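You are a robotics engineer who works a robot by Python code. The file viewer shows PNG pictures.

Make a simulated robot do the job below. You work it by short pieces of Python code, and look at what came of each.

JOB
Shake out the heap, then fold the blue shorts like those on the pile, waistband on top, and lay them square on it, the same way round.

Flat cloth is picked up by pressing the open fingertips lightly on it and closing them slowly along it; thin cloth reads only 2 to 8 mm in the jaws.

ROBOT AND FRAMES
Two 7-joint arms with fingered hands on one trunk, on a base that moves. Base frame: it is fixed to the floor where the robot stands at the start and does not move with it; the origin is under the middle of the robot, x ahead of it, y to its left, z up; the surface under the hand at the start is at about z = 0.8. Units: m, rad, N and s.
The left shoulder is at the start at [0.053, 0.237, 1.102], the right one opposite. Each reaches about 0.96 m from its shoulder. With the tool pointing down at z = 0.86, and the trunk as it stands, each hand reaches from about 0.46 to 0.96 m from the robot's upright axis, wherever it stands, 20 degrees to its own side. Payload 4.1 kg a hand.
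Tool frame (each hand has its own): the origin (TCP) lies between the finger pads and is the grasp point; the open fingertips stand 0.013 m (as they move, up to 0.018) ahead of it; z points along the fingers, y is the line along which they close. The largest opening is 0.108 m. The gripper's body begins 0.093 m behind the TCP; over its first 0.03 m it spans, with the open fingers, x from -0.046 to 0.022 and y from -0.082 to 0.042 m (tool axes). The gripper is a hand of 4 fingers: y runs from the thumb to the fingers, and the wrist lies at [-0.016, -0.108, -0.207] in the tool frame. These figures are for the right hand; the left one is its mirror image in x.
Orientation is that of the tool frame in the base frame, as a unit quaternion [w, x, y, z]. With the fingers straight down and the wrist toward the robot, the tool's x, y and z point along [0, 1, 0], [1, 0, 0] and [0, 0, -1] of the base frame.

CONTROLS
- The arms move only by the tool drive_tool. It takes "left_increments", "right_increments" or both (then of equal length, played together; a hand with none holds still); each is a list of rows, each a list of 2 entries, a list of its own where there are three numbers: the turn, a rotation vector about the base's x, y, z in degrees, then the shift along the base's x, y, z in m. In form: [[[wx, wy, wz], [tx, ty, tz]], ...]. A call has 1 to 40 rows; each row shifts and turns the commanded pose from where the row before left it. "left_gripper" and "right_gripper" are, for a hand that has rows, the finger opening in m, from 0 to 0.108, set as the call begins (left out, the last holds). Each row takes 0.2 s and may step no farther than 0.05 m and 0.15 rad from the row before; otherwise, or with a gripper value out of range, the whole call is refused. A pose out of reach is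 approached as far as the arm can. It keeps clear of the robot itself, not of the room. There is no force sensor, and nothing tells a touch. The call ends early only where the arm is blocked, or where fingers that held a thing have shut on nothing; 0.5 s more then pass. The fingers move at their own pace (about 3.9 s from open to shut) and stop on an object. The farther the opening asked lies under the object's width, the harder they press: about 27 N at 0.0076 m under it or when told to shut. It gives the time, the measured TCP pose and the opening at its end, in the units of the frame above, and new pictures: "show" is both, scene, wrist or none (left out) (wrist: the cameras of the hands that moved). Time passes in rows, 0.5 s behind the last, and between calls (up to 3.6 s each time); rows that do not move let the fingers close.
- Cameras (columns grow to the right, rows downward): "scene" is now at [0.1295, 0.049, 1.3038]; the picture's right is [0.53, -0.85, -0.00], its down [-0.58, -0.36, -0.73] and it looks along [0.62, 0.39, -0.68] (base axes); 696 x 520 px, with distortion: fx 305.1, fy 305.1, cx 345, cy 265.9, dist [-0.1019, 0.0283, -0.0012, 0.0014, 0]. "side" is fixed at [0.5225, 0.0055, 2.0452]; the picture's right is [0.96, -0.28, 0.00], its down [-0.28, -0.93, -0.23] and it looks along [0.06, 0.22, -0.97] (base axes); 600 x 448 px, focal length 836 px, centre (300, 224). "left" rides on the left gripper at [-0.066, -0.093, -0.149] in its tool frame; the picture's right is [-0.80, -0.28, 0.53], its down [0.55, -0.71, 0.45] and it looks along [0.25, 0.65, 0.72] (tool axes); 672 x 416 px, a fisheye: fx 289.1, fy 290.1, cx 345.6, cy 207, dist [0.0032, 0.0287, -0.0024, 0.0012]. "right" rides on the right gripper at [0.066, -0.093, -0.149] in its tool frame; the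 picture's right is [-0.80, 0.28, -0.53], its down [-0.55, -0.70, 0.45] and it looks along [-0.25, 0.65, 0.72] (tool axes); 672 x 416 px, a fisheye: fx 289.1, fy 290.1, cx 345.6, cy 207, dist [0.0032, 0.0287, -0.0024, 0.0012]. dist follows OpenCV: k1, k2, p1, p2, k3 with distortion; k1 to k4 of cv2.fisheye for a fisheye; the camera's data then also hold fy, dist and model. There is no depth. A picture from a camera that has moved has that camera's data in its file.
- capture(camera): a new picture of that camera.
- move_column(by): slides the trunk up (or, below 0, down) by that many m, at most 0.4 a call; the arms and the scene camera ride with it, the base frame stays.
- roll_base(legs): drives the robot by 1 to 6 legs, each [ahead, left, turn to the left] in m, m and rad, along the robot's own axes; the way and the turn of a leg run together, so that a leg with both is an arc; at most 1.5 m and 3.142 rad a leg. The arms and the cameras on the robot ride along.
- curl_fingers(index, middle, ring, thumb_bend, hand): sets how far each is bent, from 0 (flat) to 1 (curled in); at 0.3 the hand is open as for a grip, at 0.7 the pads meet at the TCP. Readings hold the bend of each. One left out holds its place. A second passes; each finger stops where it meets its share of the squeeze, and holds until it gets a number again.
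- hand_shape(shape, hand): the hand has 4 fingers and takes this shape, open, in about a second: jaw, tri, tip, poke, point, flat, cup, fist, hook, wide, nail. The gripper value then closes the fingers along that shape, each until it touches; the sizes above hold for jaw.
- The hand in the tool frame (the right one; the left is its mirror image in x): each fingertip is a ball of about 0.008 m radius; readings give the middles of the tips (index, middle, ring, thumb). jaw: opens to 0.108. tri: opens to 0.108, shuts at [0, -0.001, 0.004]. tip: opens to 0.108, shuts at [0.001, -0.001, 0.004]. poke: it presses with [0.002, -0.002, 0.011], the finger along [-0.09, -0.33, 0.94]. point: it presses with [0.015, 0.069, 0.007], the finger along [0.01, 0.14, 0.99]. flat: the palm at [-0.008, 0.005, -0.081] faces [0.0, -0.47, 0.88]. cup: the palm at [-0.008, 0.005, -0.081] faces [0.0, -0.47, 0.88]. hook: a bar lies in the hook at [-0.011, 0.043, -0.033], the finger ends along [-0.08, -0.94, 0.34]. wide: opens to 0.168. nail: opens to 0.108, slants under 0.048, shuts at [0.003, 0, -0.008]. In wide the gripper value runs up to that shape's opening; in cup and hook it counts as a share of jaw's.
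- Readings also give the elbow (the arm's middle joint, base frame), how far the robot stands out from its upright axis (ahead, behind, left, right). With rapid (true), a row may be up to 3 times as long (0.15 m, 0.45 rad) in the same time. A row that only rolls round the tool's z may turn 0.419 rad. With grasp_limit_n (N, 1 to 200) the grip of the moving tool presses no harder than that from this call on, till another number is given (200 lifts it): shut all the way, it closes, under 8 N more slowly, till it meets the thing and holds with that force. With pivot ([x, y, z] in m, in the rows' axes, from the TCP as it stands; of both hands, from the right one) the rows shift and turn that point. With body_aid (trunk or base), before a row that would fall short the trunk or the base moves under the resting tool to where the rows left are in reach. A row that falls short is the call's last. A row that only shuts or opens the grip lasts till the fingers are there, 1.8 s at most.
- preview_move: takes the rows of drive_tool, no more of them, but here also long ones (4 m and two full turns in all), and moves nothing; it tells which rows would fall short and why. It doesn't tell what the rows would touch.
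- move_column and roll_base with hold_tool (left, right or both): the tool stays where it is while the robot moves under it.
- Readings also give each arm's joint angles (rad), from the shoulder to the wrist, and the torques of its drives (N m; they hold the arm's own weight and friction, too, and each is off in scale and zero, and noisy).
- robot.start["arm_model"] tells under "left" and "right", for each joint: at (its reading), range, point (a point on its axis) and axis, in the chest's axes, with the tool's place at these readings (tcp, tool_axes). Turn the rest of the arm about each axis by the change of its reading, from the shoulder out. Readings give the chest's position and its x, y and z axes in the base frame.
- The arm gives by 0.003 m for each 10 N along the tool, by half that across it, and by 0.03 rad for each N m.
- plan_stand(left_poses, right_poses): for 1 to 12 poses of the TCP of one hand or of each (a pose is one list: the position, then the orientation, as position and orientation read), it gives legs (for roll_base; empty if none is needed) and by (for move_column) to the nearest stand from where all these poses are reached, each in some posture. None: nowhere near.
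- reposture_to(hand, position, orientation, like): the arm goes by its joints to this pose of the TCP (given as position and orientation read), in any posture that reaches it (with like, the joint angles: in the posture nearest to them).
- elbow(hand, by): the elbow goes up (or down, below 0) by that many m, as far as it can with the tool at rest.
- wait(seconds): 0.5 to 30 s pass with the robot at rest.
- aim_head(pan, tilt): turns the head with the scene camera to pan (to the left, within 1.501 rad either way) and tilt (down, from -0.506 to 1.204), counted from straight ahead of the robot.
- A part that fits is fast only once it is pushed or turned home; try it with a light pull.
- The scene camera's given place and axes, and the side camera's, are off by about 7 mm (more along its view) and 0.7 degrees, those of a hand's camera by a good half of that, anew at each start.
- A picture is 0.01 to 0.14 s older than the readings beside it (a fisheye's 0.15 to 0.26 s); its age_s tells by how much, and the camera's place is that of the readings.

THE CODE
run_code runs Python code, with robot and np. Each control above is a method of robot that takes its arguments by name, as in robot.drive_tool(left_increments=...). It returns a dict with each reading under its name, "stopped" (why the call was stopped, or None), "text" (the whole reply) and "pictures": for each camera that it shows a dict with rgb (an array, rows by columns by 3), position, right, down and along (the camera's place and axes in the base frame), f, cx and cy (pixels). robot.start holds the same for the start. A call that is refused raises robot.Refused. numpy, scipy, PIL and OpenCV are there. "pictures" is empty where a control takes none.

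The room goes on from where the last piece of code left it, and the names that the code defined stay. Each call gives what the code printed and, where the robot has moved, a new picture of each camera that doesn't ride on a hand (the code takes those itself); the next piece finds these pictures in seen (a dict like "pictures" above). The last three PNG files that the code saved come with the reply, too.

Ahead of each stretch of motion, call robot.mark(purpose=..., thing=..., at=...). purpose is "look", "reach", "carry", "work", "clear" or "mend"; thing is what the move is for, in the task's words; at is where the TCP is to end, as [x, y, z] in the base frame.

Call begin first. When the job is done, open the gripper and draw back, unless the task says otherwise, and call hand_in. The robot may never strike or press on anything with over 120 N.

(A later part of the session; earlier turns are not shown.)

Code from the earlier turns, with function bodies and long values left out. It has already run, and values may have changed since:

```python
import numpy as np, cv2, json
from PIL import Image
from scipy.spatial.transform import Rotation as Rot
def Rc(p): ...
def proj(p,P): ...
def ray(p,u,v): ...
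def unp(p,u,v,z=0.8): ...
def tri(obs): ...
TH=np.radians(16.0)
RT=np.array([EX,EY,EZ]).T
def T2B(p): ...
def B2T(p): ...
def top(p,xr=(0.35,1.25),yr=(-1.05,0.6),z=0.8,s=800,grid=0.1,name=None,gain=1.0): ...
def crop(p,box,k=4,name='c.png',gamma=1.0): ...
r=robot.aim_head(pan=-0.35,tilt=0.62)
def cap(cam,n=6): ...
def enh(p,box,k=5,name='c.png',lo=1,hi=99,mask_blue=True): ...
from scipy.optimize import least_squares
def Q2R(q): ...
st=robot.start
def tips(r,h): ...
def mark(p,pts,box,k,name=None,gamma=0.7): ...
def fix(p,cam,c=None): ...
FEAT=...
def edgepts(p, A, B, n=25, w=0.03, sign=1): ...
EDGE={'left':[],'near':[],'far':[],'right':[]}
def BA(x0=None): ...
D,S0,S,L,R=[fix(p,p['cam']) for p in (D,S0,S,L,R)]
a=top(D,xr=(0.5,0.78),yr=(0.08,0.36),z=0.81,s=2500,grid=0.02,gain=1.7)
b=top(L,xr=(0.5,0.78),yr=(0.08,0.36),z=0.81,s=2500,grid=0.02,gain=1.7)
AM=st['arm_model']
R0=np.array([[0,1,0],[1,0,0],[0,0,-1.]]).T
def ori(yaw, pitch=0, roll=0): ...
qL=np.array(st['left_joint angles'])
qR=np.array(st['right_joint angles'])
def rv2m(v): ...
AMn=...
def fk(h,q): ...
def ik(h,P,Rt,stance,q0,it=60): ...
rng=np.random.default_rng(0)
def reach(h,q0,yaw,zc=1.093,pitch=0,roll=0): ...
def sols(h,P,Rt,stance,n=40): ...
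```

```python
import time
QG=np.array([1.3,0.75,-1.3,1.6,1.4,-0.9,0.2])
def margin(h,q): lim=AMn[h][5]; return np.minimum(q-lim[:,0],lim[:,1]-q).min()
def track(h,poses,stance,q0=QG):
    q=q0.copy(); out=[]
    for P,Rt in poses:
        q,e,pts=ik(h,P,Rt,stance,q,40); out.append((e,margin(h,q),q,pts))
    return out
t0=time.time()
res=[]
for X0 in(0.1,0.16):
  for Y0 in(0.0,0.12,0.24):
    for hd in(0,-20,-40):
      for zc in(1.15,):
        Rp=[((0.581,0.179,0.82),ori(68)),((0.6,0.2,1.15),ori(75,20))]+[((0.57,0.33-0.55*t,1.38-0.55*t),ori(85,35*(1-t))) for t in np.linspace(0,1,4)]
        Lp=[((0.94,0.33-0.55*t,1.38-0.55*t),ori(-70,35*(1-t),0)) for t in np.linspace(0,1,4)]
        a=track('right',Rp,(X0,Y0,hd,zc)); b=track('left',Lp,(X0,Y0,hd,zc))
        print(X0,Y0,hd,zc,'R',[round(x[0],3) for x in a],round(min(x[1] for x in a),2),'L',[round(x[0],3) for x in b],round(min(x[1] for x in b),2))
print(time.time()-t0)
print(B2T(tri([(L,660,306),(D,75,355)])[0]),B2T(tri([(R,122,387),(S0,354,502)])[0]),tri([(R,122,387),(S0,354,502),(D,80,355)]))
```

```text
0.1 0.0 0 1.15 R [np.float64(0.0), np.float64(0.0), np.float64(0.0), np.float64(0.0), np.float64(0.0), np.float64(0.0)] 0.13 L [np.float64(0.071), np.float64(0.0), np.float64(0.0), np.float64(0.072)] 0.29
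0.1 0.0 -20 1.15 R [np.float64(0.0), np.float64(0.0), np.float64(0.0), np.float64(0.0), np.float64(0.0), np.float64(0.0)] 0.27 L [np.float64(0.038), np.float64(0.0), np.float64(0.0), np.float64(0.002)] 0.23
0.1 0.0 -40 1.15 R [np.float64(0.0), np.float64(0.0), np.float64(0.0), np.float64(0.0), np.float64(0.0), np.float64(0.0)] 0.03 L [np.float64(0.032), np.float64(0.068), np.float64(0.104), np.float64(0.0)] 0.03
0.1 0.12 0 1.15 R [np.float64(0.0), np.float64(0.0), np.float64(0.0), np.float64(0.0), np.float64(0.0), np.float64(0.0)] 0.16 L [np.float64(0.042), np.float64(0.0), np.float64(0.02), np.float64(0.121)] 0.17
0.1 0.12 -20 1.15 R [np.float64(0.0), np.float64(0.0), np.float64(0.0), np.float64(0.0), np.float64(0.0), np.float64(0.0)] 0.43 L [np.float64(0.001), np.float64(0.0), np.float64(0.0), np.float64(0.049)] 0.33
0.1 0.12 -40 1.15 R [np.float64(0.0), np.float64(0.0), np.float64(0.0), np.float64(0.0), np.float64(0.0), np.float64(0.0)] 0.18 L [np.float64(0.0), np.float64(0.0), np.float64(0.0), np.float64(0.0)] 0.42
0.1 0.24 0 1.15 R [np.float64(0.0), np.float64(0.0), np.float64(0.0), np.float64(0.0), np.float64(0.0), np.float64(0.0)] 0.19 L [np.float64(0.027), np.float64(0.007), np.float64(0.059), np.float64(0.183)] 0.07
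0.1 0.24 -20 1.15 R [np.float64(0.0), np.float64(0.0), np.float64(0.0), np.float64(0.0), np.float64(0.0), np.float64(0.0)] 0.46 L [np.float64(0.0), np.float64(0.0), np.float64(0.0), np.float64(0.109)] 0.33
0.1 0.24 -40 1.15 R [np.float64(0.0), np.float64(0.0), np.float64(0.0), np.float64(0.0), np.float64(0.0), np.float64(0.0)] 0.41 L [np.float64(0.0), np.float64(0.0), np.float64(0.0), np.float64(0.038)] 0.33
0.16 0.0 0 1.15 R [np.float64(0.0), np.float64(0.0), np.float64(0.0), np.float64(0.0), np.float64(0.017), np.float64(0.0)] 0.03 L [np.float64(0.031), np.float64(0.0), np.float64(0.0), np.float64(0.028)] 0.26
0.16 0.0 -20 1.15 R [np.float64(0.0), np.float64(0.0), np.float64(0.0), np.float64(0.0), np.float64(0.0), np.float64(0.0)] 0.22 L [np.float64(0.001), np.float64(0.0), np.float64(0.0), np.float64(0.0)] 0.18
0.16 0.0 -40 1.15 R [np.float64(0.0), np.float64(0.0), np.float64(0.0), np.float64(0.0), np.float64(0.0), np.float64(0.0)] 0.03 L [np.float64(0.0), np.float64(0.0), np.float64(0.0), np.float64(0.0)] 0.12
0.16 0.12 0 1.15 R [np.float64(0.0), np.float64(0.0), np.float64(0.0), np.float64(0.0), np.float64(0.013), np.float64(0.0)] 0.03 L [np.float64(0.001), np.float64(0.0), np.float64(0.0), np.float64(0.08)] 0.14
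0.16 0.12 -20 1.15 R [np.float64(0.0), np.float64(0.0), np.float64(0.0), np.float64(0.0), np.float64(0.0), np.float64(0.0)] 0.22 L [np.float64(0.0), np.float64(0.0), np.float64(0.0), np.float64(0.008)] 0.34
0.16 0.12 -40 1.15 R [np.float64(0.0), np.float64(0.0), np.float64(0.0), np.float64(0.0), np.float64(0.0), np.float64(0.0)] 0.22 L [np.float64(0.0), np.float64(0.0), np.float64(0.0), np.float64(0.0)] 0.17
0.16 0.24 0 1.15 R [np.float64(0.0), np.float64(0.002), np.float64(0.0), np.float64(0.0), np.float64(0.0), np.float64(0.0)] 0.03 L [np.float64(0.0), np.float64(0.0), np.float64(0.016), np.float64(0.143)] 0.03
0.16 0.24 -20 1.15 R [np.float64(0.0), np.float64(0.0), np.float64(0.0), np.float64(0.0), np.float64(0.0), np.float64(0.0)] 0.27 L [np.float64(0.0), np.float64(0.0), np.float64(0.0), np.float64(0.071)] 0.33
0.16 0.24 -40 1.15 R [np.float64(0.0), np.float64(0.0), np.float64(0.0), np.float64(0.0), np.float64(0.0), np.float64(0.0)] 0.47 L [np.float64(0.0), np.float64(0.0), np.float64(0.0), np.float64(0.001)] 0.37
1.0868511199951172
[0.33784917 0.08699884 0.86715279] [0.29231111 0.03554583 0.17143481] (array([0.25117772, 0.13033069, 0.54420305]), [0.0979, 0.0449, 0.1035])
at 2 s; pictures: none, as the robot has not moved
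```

```python
LAST=dict(r)
def upd(r):
    global LAST
    if 'left_position' in r: LAST=r
    if r.get('stopped'): print('STOPPED:',r['stopped'])
    return r
def R2Q(M): x,y,z,w=Rot.from_matrix(M).as_quat(); return [float(w),float(x),float(y),float(z)]
def pose(h,r=None):
    r=r or LAST; return B2T(r[h+'_position']), RT.T@Q2R(r[h+'_orientation'])
def stance(r=None):
    r=r or LAST; x,y,hd=r['robot x, y, heading']; p=B2T([x,y,0]); return (p[0],p[1],np.degrees(hd-TH),r['chest position'][2])
def ypr(M):
    a=Rot.from_matrix(M@R0.T).as_euler('ZYX',degrees=True); return np.array([a[0],-a[1],a[2]])
def show(r=None):
    r=r or LAST
    print('t',r['time'],'stance',np.round(stance(r),3))
    for h in('left','right'):
        p,M=pose(h,r); print(h,p.round(4),ypr(M).round(1),'w',r[h+'_gripper_width'],'q',np.round(r[h+'_joint angles'],2),'bend',r[h+'_bend'])
def leg_to(X,Y,hd):
    x,y,h0,_=stance(); th=np.radians(hd-h0); d=rv2m(np.array([0,0,-np.radians(h0)]))[:2,:2]@np.array([X-x,Y-y])
    V=np.eye(2) if abs(th)<1e-4 else np.array([[np.sin(th),-(1-np.cos(th))],[1-np.cos(th),np.sin(th)]])/th
    a=np.linalg.solve(V,d); return [float(a[0]),float(a[1]),float(th)]
def mk(purpose,thing,P): robot.mark(purpose=purpose,thing=thing,at=[float(v) for v in T2B(P)])
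ST1=(0.1,0.12,-35,1.093)
PA=np.array([0.581,0.179,0.82]); OA=ori(68,0,-10)
preR=PA+[0.0,0.03,0.14]; preL=np.array([0.74,0.42,1.15]); OL=ori(-70,45)
qr,e,pts=ik('right',preR,OA,ST1,QG); print(qr.round(2),e,pts[3])
ql,e,pts=ik('left',preL,OL,ST1,QG); print(ql.round(2),e,pts[3])
a=track('right',[(PA,OA),((0.6,0.17,1.0),ori(70,10)),((0.62,0.16,1.25),ori(70,30)),((0.64,0.15,1.5),ori(70,50))],ST1,qr); print([(round(x[0],3),round(x[1],2)) for x in a])
Rp=[((0.57,0.33-0.55*t,1.38-0.55*t),ori(85,35*(1-t))) for t in np.linspace(0,1,4)]
Lp=[((0.94,0.33-0.55*t,1.38-0.55*t),ori(-70,35*(1-t),0)) for t in np.linspace(0,1,4)]
print([(round(x[0],3),round(x[1],2)) for x in track('right',Rp,ST1)],[(round(x[0],3),round(x[1],2)) for x in track('left',Lp,ST1)])
print(leg_to(*ST1[:3]), B2T(unp(S0,267,422,0.0)), B2T(unp(S0,111,296,0.8)))
mk('reach','blue shorts, waistband corner',preR)
r=upd(robot.roll_base(legs=[leg_to(*ST1[:3])])); show()
```

```text
[ 1.74  0.04 -1.24  1.83  1.24 -1.    0.4 ] 1.3130806873708455e-05 [ 0.41144471 -0.20763806  1.14679608]
[ 0.3   1.    1.39  1.82  1.92 -1.95 -0.22] 4.394050308637706e-05 [0.55954159 0.49731757 0.92828976]
[(np.float64(0.0), np.float64(0.43)), (np.float64(0.0), np.float64(0.53)), (np.float64(0.0), np.float64(0.58)), (np.float64(0.0), np.float64(0.53))]
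[(np.float64(0.0), np.float64(0.31)), (np.float64(0.0), np.float64(0.61)), (np.float64(0.0), np.float64(0.7)), (np.float64(0.0), np.float64(0.65))] [(np.float64(0.008), np.float64(0.22)), (np.float64(0.0), np.float64(0.81)), (np.float64(0.0), np.float64(0.97)), (np.float64(0.0), np.float64(0.67))]
[0.03871485018893902, 0.151362143918095, -0.3306125578789226] [0.48096374 0.45414696 0.        ] [0.40548176 0.65384422 0.8       ]
t 3.7 stance [  0.098   0.119 -34.965   1.094]
left [0.7241 0.1671 1.0384] [-35.   -0.1  -0.1] w 0.1077 q [-0.89  1.88  1.13  2.37  1.43 -1.1   0.97] bend [0.3, 0.3, 0.3, 0.3]
right [ 0.5302 -0.241   1.111 ] [-35.   -0.1  -0.1] w 0.108 q [ 1.75  0.88 -1.    1.81 -1.8   1.72 -1.88] bend [0.3, 0.3, 0.3, 0.3]
at 4 s; pictures: scene, side
```

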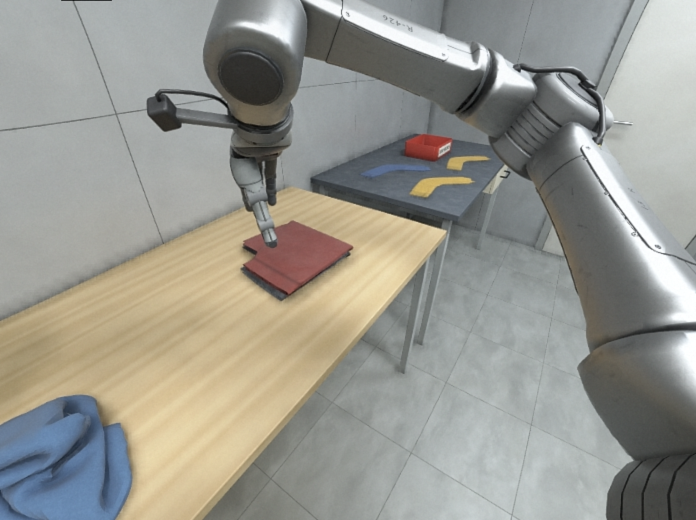

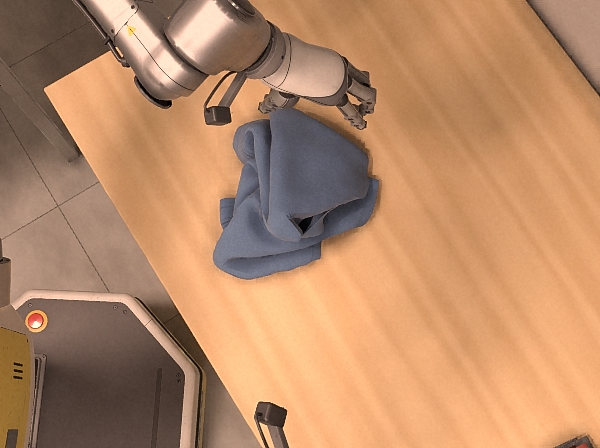

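```python
def cap(cam,n=4):
    ps=[robot.capture(camera=cam)['pictures'][cam] for _ in range(n)]
    p=dict(ps[-1]); p['rgb']=np.mean([q['rgb'].astype(float) for q in ps],0).round().astype(np.uint8); return fix(p,cam)
L2=cap('left'); R2=cap('right'); S2=cap('scene'); D2=cap('side')
Image.fromarray(np.vstack([L2['rgb'],R2['rgb']])).resize((1344,1664),Image.LANCZOS).save('a.png')
for P,O in(((0.78,0.42,1.15),ori(-60,35)),((0.8,0.40,1.12),ori(-50,20))):
  for m,q,e in sols('left',P,O,stance())[:8]: print(round(m,2),q.round(2),e.round(2))
  print()
for m,q,e in sols('right',preR,OA,stance())[:8]: print(round(m,2),q.round(2),e.round(2))
```

```text
0.66 [-0.44  1.3   1.1   1.42 -0.97  1.34  2.34] [0.44 0.62 1.03]
0.63 [-0.38  1.29  1.1   1.42 -1.01  1.37  2.36] [0.45 0.62 1.03]
0.62 [-0.37  1.29  1.1   1.42 -1.02  1.38  2.37] [0.45 0.62 1.02]
0.6 [-0.34  1.28  1.1   1.41 -1.05  1.4   2.38] [0.46 0.61 1.02]
0.52 [-0.63  1.34  1.11  1.44 -0.81  1.23  2.26] [0.42 0.64 1.06]
0.49 [-0.66  1.32  1.36  1.76  2.2  -1.2  -0.49] [0.4  0.64 1.07]
0.47 [-0.16  1.2   1.26  1.8   1.93 -1.53 -0.31] [0.48 0.59 0.99]
0.34 [-0.81  1.37  1.14  1.46 -0.67  1.14  2.17] [0.4  0.65 1.09]

0.63 [-0.53  1.38  1.21  1.88  1.85 -1.3  -0.16] [0.44 0.63 1.07]
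0.63 [-0.44  1.36  1.18  1.89  1.81 -1.35 -0.14] [0.45 0.62 1.05]
0.52 [-0.63  1.4   1.25  1.88  1.89 -1.24 -0.18] [0.43 0.63 1.09]
0.42 [2.54 0.91 1.93 1.93 1.43 1.52 0.74] [0.53 0.29 1.43]
0.36 [2.43 0.87 1.9  1.93 1.5  1.64 0.73] [0.55 0.27 1.41]
0.36 [2.42 0.87 1.9  1.93 1.5  1.65 0.73] [0.55 0.26 1.41]
0.35 [-0.13  1.3   1.03  1.48 -1.45  1.57  2.65] [0.5  0.59 1.02]
0.35 [-0.8   1.43  1.33  1.87  1.95 -1.14 -0.21] [0.41 0.64 1.11]

0.48 [ 2.38  0.08 -1.94  1.58 -0.2   0.22  2.3 ] [ 0.35 -0.12  1.34]
0.47 [ 2.43  0.07 -1.99  1.67  0.2   0.14  1.94] [ 0.34 -0.1   1.36]
0.47 [ 2.48  0.07 -1.99  1.75  0.63  0.09  1.55] [ 0.34 -0.09  1.36]
0.46 [ 2.5   0.06 -1.97  1.8   1.01  0.05  1.2 ] [ 0.33 -0.08  1.37]
0.45 [ 2.52  0.06 -1.92  1.83  1.37  0.    0.87] [ 0.33 -0.08  1.37]
0.38 [ 1.63 -0.02 -1.16  1.81  1.19 -1.12  0.34] [ 0.41 -0.2   1.11]
0.38 [ 2.59  0.03 -1.83  1.78  2.28 -0.06  0.04] [ 0.31 -0.05  1.38]
0.38 [ 1.62 -0.02 -1.15  1.81  1.18 -1.14  0.34] [ 0.41 -0.2   1.1 ]
at 4 s; pictures: a.png
```

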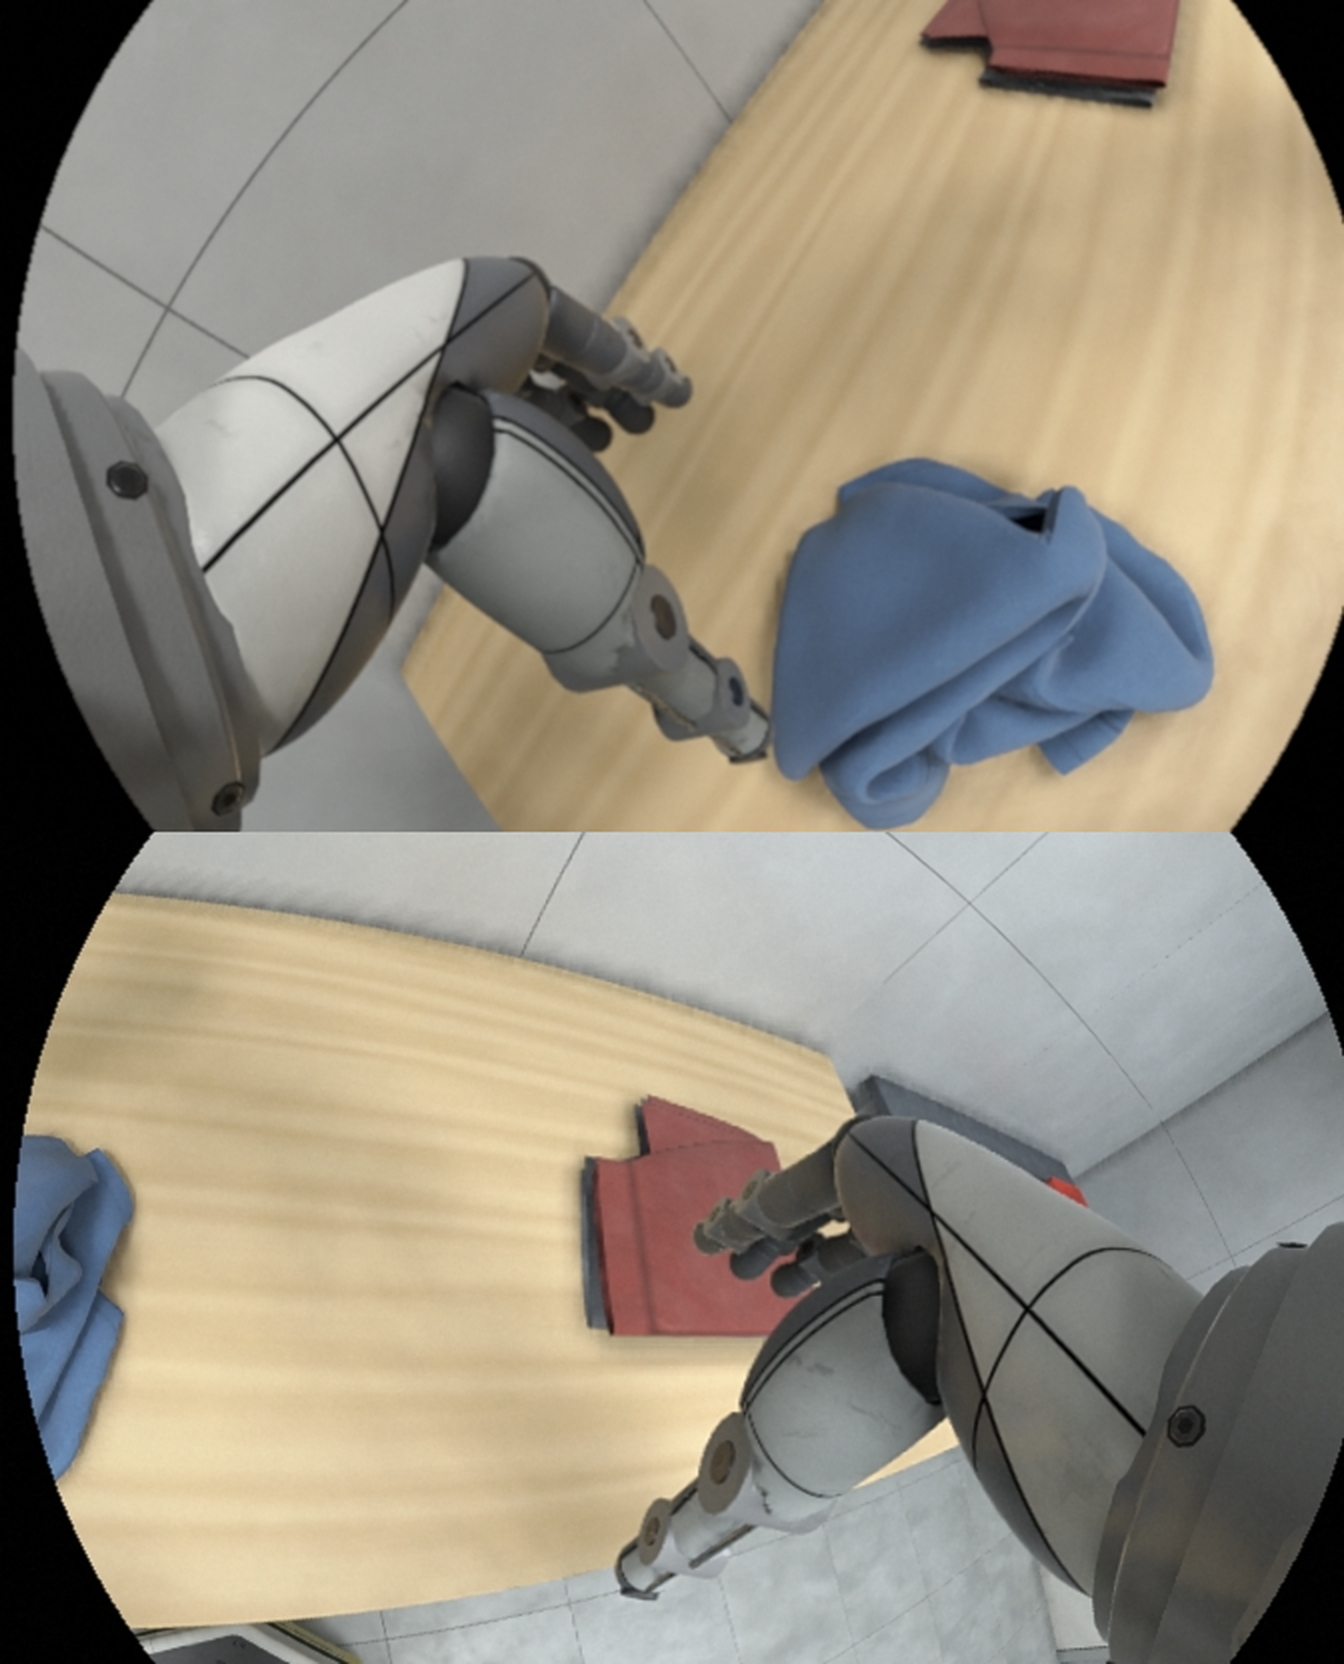

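```python
from scipy.spatial.transform import Slerp
from scipy.interpolate import PchipInterpolator, CubicSpline
CMD={}
def sync(h=None):
    for k in ([h] if h else ['left','right']): CMD[k]=pose(k)
def path(h,wps,n,ts=None,ease=True,start=None):
    P0,M0=start or CMD[h]; Ps=[P0]+[np.array(w[0],float) for w in wps]; Ms=[M0]
    for w in wps: Ms.append(w[1] if w[1] is not None else Ms[-1])
    if ts is None:
        d=[max(np.linalg.norm(Ps[i+1]-Ps[i]),0.3*Rot.from_matrix(Ms[i+1]@Ms[i].T).magnitude(),1e-5) for i in range(len(wps))]
        ts=np.r_[0,np.cumsum(d)]/sum(d)
    else: ts=np.r_[0,ts]
    ts[-1]=1; u=np.arange(1,n+1)/n
    if ease: u=0.5*u+0.5*(0.5-0.5*np.cos(np.pi*u))
    u=np.clip(u,0,1)
    return list(zip(PchipInterpolator(ts,np.array(Ps))(u),Slerp(ts,Rot.from_matrix(np.array(Ms)))(u).as_matrix()))
def rows(h,ps):
    P,M=CMD[h]; out=[]
    for p,m in ps:
        out.append([[float(v) for v in np.degrees(T2B(Rot.from_matrix(m@M.T).as_rotvec()))],[float(v) for v in T2B(p-P)]]); P,M=p,m
    return out
def run(Lp=None,Rp=None,lg=None,rg=None,preview=False,quiet=False,**kw):
    a={}
    if Lp is not None: a['left_increments']=rows('left',Lp)
    if Rp is not None: a['right_increments']=rows('right',Rp)
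    if preview:
        for k,v in a.items(): print(k,'max step',round(max(np.linalg.norm(x[1]) for x in v),3),'max turn',round(max(np.radians(np.linalg.norm(x[0])) for x in v),3),'n',len(v))
        t=robot.preview_move(**a)['text']; print('\n'.join(l for l in t.split('\n') if 'fingertips' not in l)); return t
    if lg is not None: a['left_gripper']=lg
    if rg is not None: a['right_gripper']=rg
    r=upd(robot.drive_tool(**a,**kw))
    for h,ps in(('left',Lp),('right',Rp)):
        if ps is not None:
            CMD[h]=(np.array(ps[-1][0]),ps[-1][1]); e=pose(h)[0]-CMD[h][0]
            if not quiet: print(h,'err mm',(e*1000).round(1))
            if np.linalg.norm(e)>0.012: print('OFF TARGET',r['text'][:600]); sync(h)
    if not quiet: show()
    return r
def hold(h,n): return [CMD[h]]*n
sync()
preL=np.array([0.80,0.37,1.12]); OL=ori(-55,25)
mk('reach','blue shorts, second waistband corner (ready place)',preL)
Lp=path('left',[(preL,OL)],8)
t=run(Lp=Lp,preview=True)
if 'every row is in reach' in t:
    run(Lp=Lp,lg=0.07)
    mk('reach','blue shorts, waistband corner',preR)
    r=upd(robot.reposture_to(hand='right',position=[float(v) for v in T2B(preR)],orientation=R2Q(RT@OA),like=[1.8,0.04,-1.3,1.83,1.24,-0.92,0.42])); show(); sync('right')
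    robot.aim_head(pan=0.62,tilt=0.6)
    R3=cap('right'); Image.fromarray(R3['rgb']).resize((1344,832),Image.LANCZOS).save('a.png')
```

```text
left_increments max step 0.037 max turn 0.088 n 8
every row is in reach
left err mm [ 0.   0.9 -0.9]
t 5.8 stance [  0.098   0.119 -34.965   1.094]
left [0.8    0.3709 1.1191] [-54.9  25.2  -0.1] w 0.072 q [-0.61  1.38  1.23  1.92  1.96 -1.15 -0.23] bend [0.44, 0.44, 0.44, 0.43]
right [ 0.5307 -0.2404  1.1109] [-35.   -0.1  -0.1] w 0.108 q [ 1.75  0.88 -1.    1.81 -1.8   1.72 -1.88] bend [0.3, 0.3, 0.3, 0.3]
t 10.4 stance [  0.098   0.119 -34.965   1.093]
left [0.8002 0.3703 1.1198] [-54.8  25.   -0.1] w 0.072 q [-0.63  1.39  1.24  1.92  1.96 -1.14 -0.23] bend [0.44, 0.44, 0.44, 0.43]
right [0.5814 0.2096 0.9603] [ 68.1   0.1 -10. ] w 0.108 q [ 1.79  0.06 -1.28  1.85  1.26 -0.94  0.43] bend [0.3, 0.3, 0.3, 0.3]
at 12 s; pictures: scene, side, a.png
```

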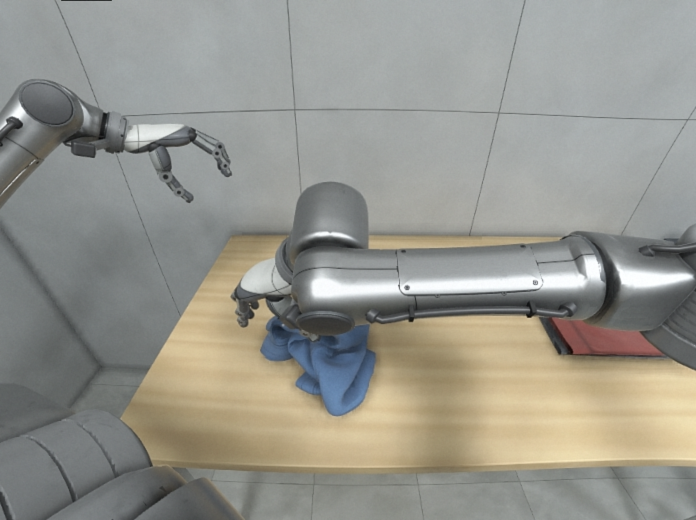

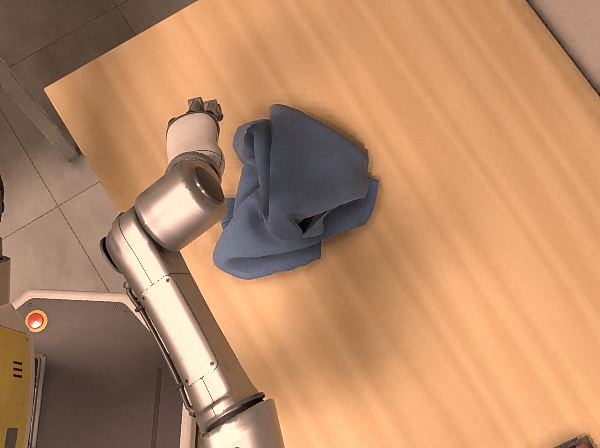

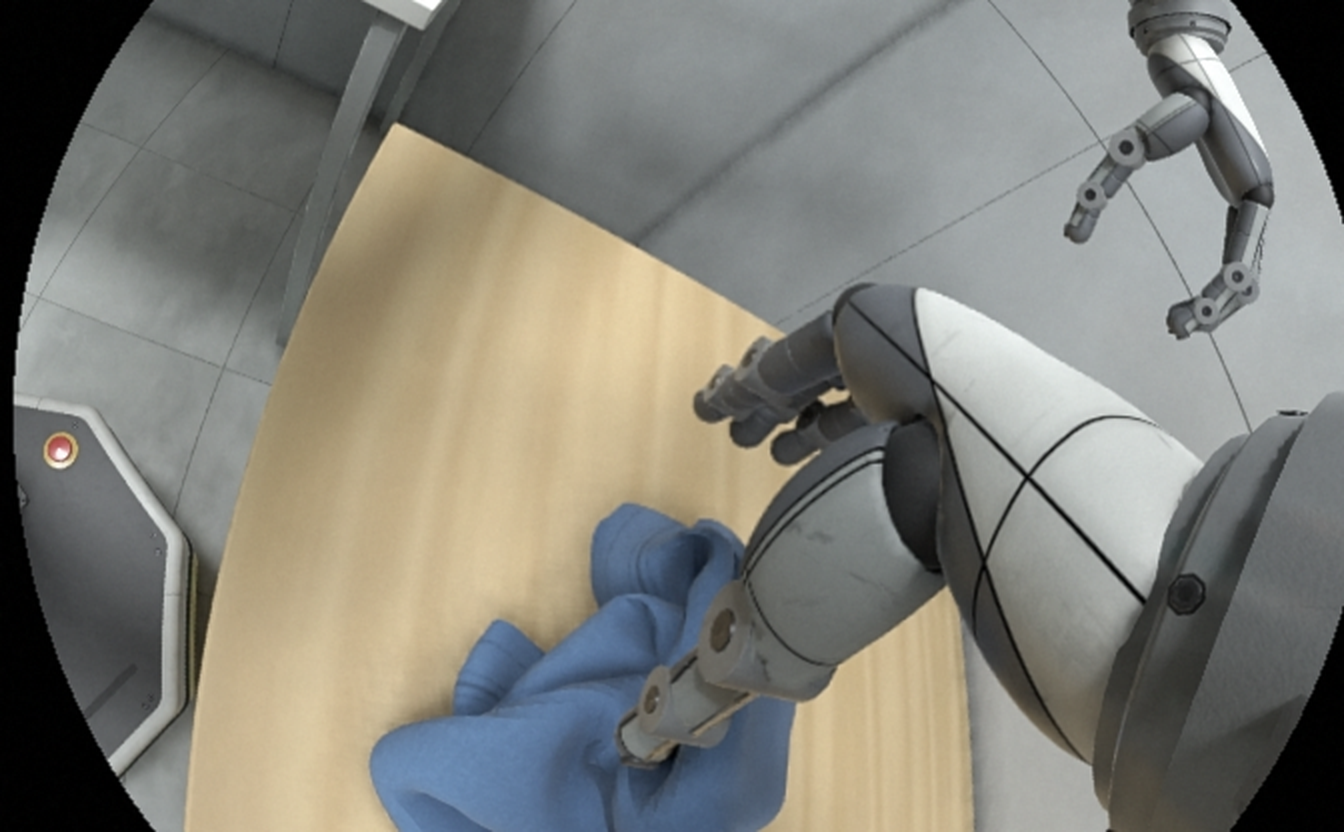

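```python
S3=cap('scene'); D3=cap('side')
FEAT[0]+=[(R3,248.5,309.3),(L2,532,386)]
EDGE['near']+=edgepts(R3,(0.437,0.15,.8),(0.437,0.46,.8),10)
EDGE['left']+=edgepts(R3,(0.47,0.5,.8),(0.75,0.5,.8),8)+edgepts(D3,(0.46,0.5,.8),(0.75,0.5,.8),8)
EDGE['near']+=edgepts(R2,(0.437,-0.25,.8),(0.437,0.05,.8),6)
EDGE['far']+=edgepts(R2,(1.175,0.3,.8),(1.175,-0.8,.8),10,w=.05)+edgepts(L2,(1.175,0.3,.8),(1.175,-0.4,.8),8,w=.05)
FEAT.append([(R3,197.3,61.3),(D3,44,89.5),(S0,173.5,301)])
sol=BA()
D,S0,S,L,R,R3,L2,S3,D3=[fix(p,p['cam']) for p in (D,S0,S,L,R,R3,L2,S3,D3)]
print(LAST['left_fingertips'])
tip40=np.array([[0.009,0.027,0.009],[-0.01,0.027,0.009],[-0.028,0.027,0.005],[-0.002,-0.027,0.008]])
pts=T2B(PA+[0,0,0.002]+tip40@OA.T); print(B2T(pts))
a=mark(R3,pts,(180,240,360,400),5); b=mark(L,pts,(400,200,560,360),5)
Image.fromarray(np.hstack([a,b])).save('a.png')
```

```text
scene [-2.8  2.2  5.5] [ 0.21 -0.33 -0.08]
side [-0.9  1.4  4.4] [-0.2   0.25 -0.09]
left [-1.2 -0.2  3.2] [-0.06  0.25 -0.  ]
right [ 1.1 -6.5 -2.4] [-0.06  0.   -0.09]
table [ 0.8069  0.2838  0.4383  1.1684  0.4973 -0.9439] 16.263306825622717 sd z 0.0029226996822270734 rms 0.48042927334159746
[[0.5776 0.195  0.8149]
 [0.6579 0.0388 0.8097]
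 [0.7971 0.0915 0.8148]
 [0.6343 0.0625 0.8926]
 [0.4369 0.4969 0.8068]]
[[-0.0077, 0.0436, 0.0056], [0.0101, 0.0429, 0.0041], [0.0268, 0.0425, -0.0002], [0.0049, -0.0425, 0.0034]]
[[0.58434553 0.20676876 0.8115739 ]
 [0.60169439 0.19975936 0.81487321]
 [0.61748614 0.19337908 0.82193811]
 [0.57399985 0.15270781 0.81446883]]
at 12 s; pictures: a.png
```

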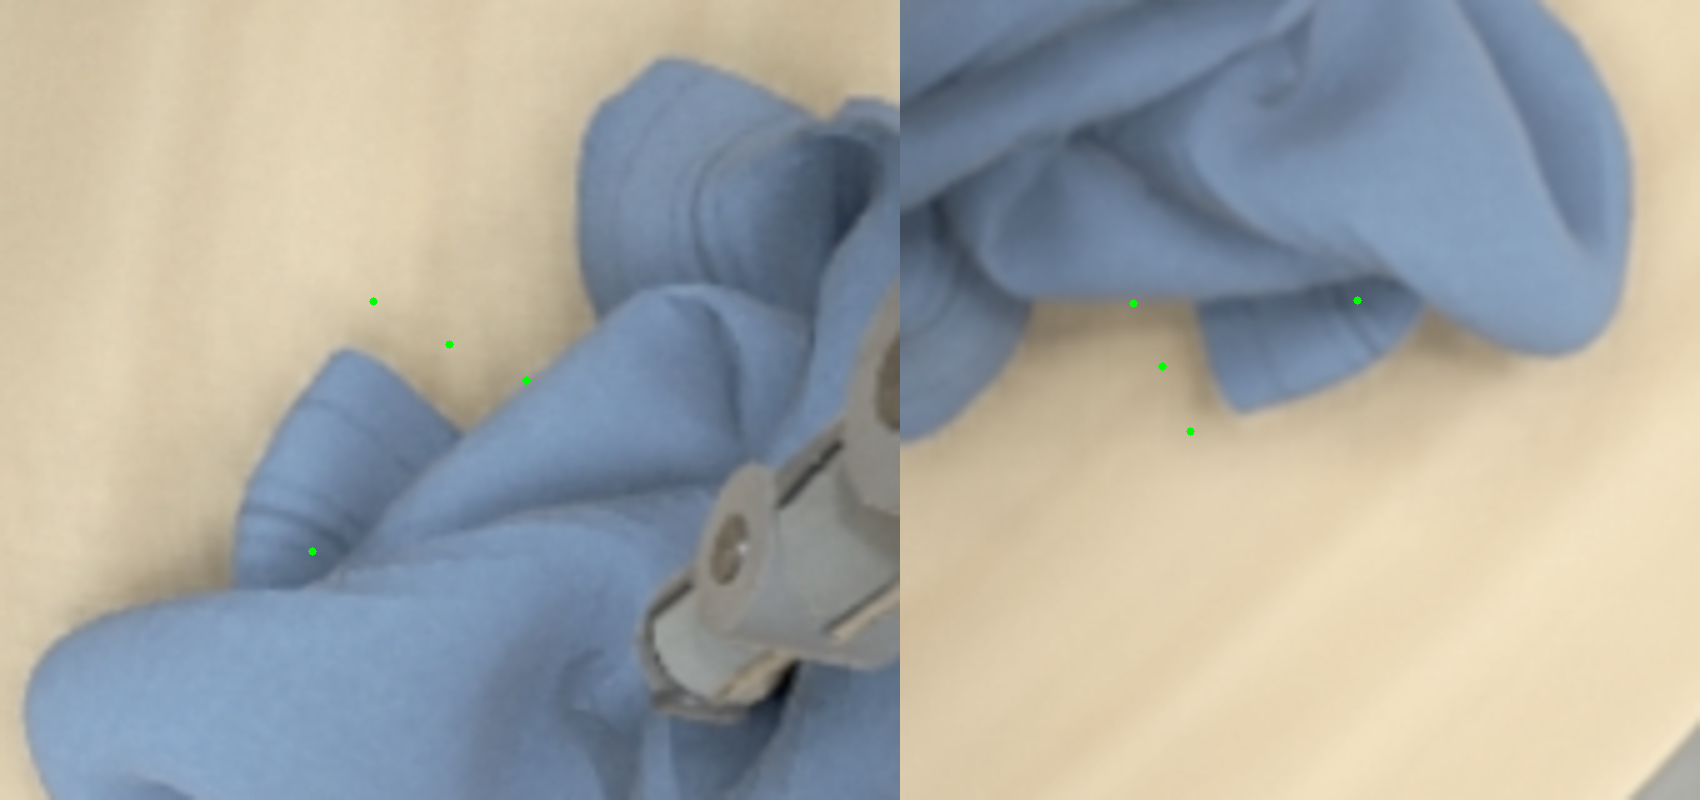

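```python
dA=OA[:,1].copy(); dA[2]=0; dA/=np.linalg.norm(dA)
PA=np.array([0.5785,0.179,0.822]); OA=ori(68,0,-8)
mk('reach','blue shorts, waistband corner',PA)
run(Rp=path('right',[(PA+0.03*dA+[-0.006,0.002,0.06],OA),(PA+0.016*dA+[-0.003,0,0.016],OA)],12),rg=0.042)
print(LAST['right_fingertips'],B2T(tips(LAST,'right')).round(4),LAST['right_joint torques'])
R4=cap('right'); mark(R4,tips(LAST,'right'),(200,150,480,400),4,'a.png')
```

```text
right err mm [-0.1 -1.1 -0.5]
t 14.7 stance [  0.098   0.119 -34.965   1.093]
left [0.8002 0.3702 1.1198] [-54.9  25.1  -0.1] w 0.072 q [-0.63  1.39  1.24  1.92  1.96 -1.14 -0.23] bend [0.44, 0.44, 0.44, 0.43]
right [0.5814 0.1927 0.8375] [68.1 -0.3 -8.1] w 0.0417 q [ 1.58  0.03 -1.47  1.83  1.05 -0.85  0.44] bend [0.55, 0.55, 0.54, 0.55]
[[0.0092, 0.0276, 0.0041], [-0.0095, 0.0277, 0.0041], [-0.0282, 0.0299, 0.0], [-0.0019, -0.0293, 0.0028]] [[0.5838 0.2215 0.832 ]
 [0.601  0.2147 0.8346]
 [0.6185 0.2101 0.8413]
 [0.5726 0.1647 0.8351]] [22.31, 7.42, 12.34, 0.5, -0.76, 0.7, -0.08]
at 15 s; pictures: scene, side, a.png
```

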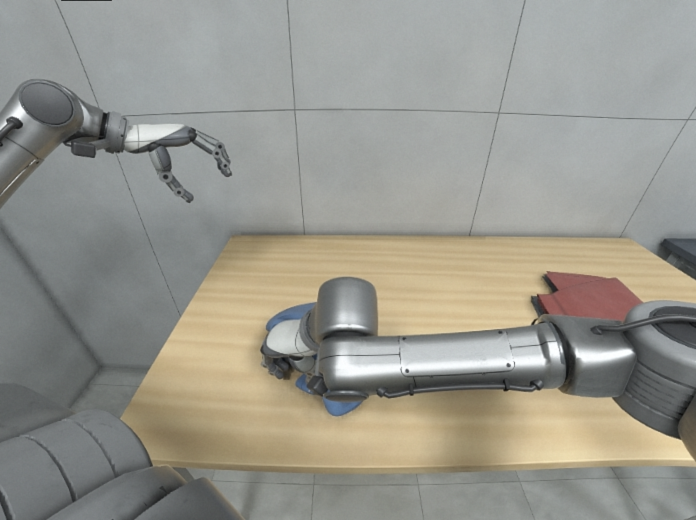

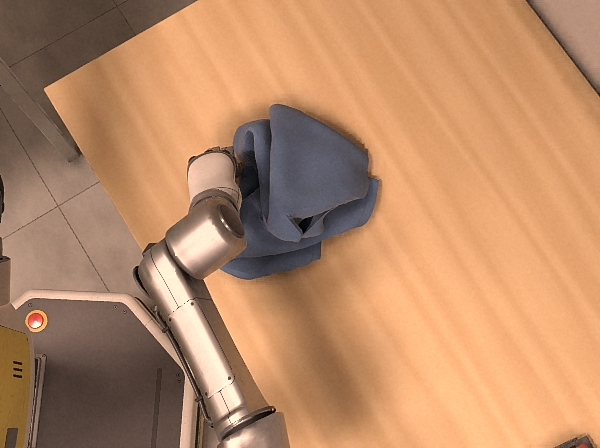

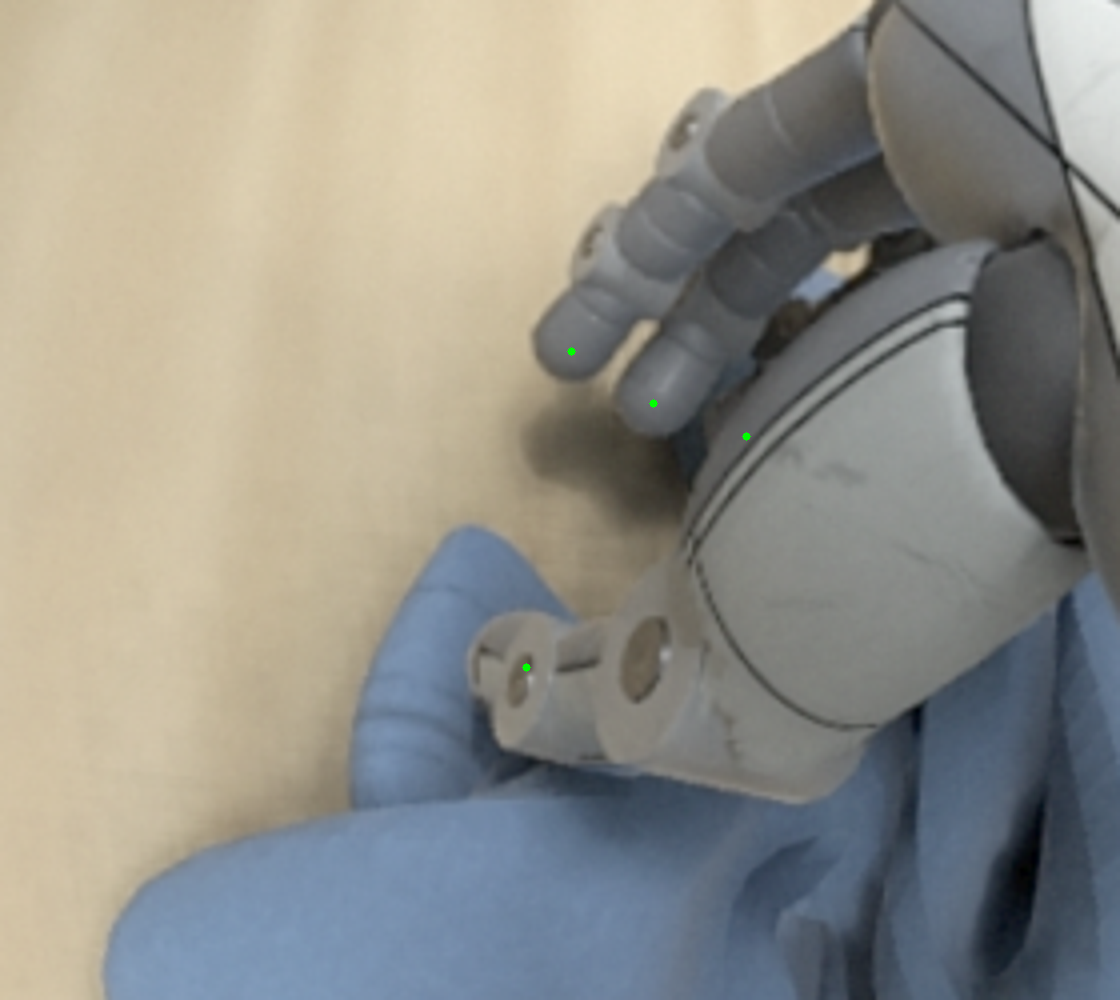

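```python
PA=np.array([0.579,0.181,0.8165])
run(Rp=path('right',[(PA+[0,0,0.010],OA),(PA,OA)],5))
print(LAST['right_fingertips'],B2T(tips(LAST,'right')).round(4),LAST['right_joint torques'])
R5=cap('right'); mark(R5,tips(LAST,'right'),(200,150,480,400),4,'a.png')
```

```text
right err mm [-0.3 -0.6  0. ]
t 16.0 stance [  0.098   0.119 -34.965   1.093]
left [0.8002 0.3704 1.1198] [-54.8  25.   -0.1] w 0.072 q [-0.63  1.39  1.24  1.92  1.96 -1.14 -0.23] bend [0.44, 0.44, 0.44, 0.43]
right [0.5787 0.1804 0.8165] [68.2 -0.3 -8.1] w 0.0417 q [ 1.53  0.04 -1.5   1.84  1.01 -0.84  0.44] bend [0.55, 0.55, 0.54, 0.55]
[[0.0092, 0.0276, 0.0041], [-0.0102, 0.0289, 0.0039], [-0.0282, 0.0299, 0.0], [-0.0019, -0.0293, 0.0028]] [[0.581  0.2091 0.811 ]
 [0.5993 0.2032 0.8139]
 [0.6158 0.1978 0.8203]
 [0.57   0.1523 0.8141]] [23.14, 7.17, 11.32, 0.57, -0.7, 0.43, 0.02]
at 17 s; pictures: scene, side, a.png
```

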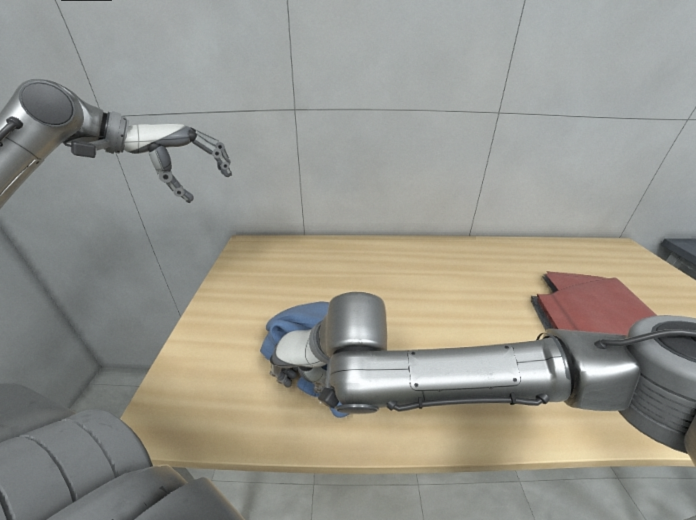

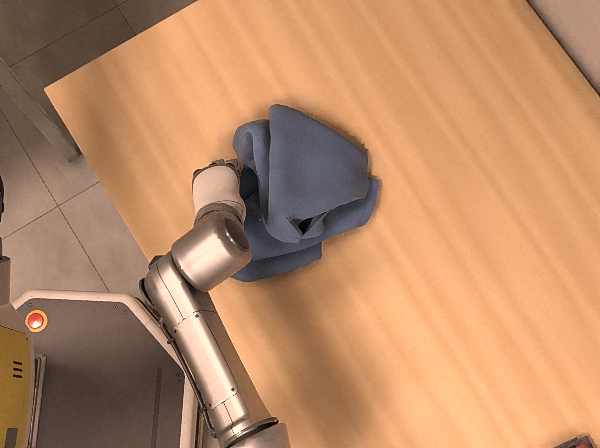

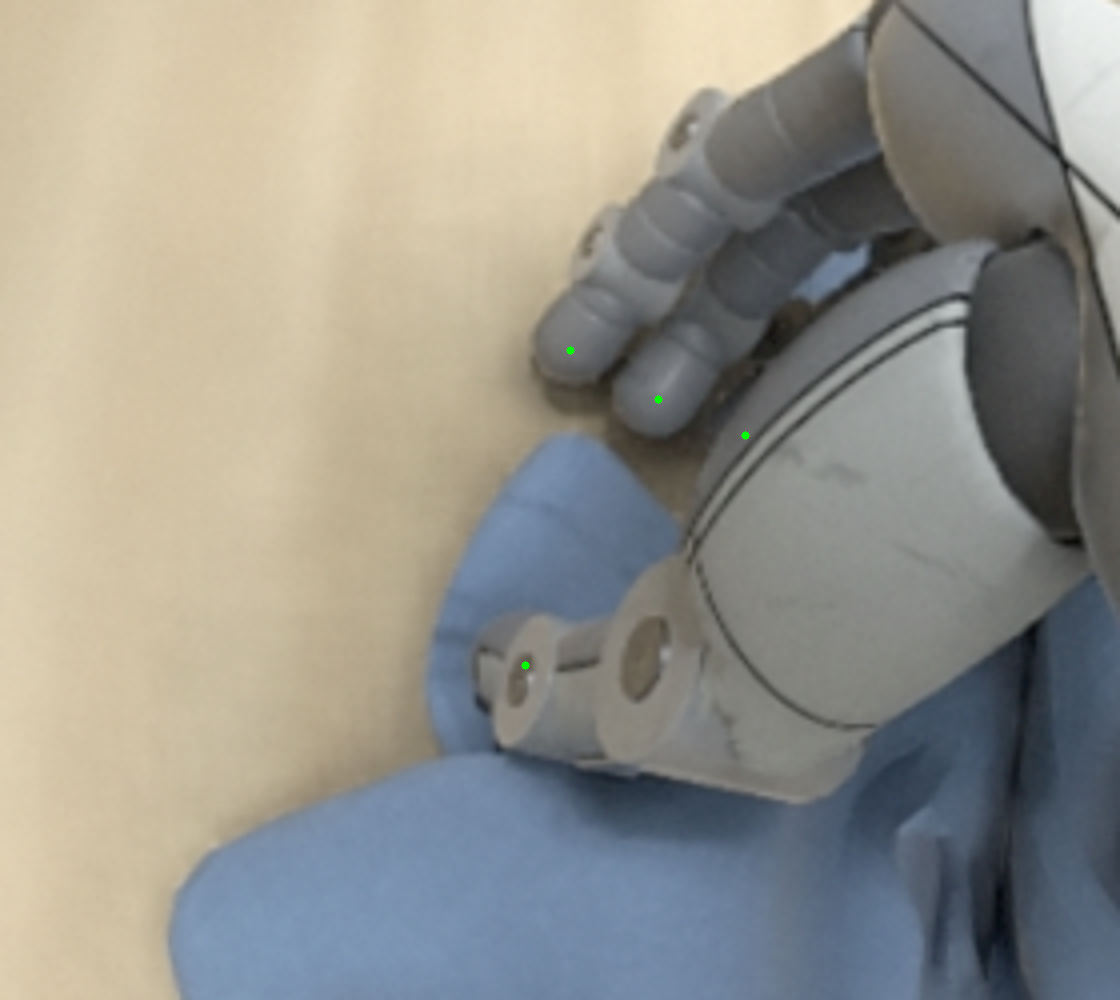

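```python
PA=np.array([0.579,0.181,0.8125])
run(Rp=path('right',[(PA,OA)],2))
print(LAST['right_fingertips'],B2T(tips(LAST,'right')).round(4),LAST['right_joint torques'])
R6=cap('right',2)
run(Rp=hold('right',9),rg=0.0)
print(LAST['right_fingertips'],B2T(tips(LAST,'right')).round(4),LAST['right_joint torques'])
R7=cap('right',2)
Image.fromarray(np.hstack([crop(R6,(260,180,440,380),4,None),crop(R7,(260,180,440,380),4,None)])).save('a.png')
```

```text
right err mm [-0.5 -0.3  2.6]
t 17.2 stance [  0.098   0.119 -34.965   1.093]
left [0.7998 0.3703 1.1201] [-54.9  25.1  -0.1] w 0.072 q [-0.63  1.39  1.24  1.92  1.96 -1.14 -0.23] bend [0.44, 0.44, 0.44, 0.43]
right [0.5785 0.1807 0.8151] [68.1 -0.4 -8.1] w 0.0417 q [ 1.53  0.04 -1.51  1.84  1.   -0.84  0.44] bend [0.55, 0.55, 0.54, 0.55]
[[0.0086, 0.0274, 0.0032], [-0.0102, 0.0289, 0.0039], [-0.0282, 0.0299, 0.0], [-0.0019, -0.0293, 0.0028]] [[0.5812 0.2091 0.8105]
 [0.5992 0.2036 0.8125]
 [0.6156 0.1981 0.8189]
 [0.5697 0.1527 0.8128]] [20.62, 4.99, 8.88, 0.48, -0.38, 0.22, 0.11]
right err mm [-0.3 -1.   2.2]
t 21.5 stance [  0.098   0.119 -34.965   1.093]
left [0.7999 0.3702 1.12  ] [-54.9  25.1  -0.1] w 0.072 q [-0.63  1.39  1.24  1.92  1.96 -1.14 -0.23] bend [0.44, 0.44, 0.44, 0.43]
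right [0.5787 0.18   0.8147] [68.2 -0.4 -8.1] w 0.0 q [ 1.53  0.04 -1.51  1.84  1.01 -0.84  0.44] bend [0.71, 0.71, 0.71, 0.65]
[[0.0081, 0.0001, 0.0051], [-0.0063, 0.0014, 0.0047], [-0.0261, 0.0005, 0.0013], [-0.0004, -0.0134, 0.0024]] [[0.572  0.1827 0.8085]
 [0.5856 0.1787 0.8109]
 [0.6031 0.1708 0.8171]
 [0.5744 0.1672 0.8125]] [21.01, 5.35, 8.69, 0.89, -0.22, 0.31, 0.02]
at 22 s; pictures: scene, side, a.png
```

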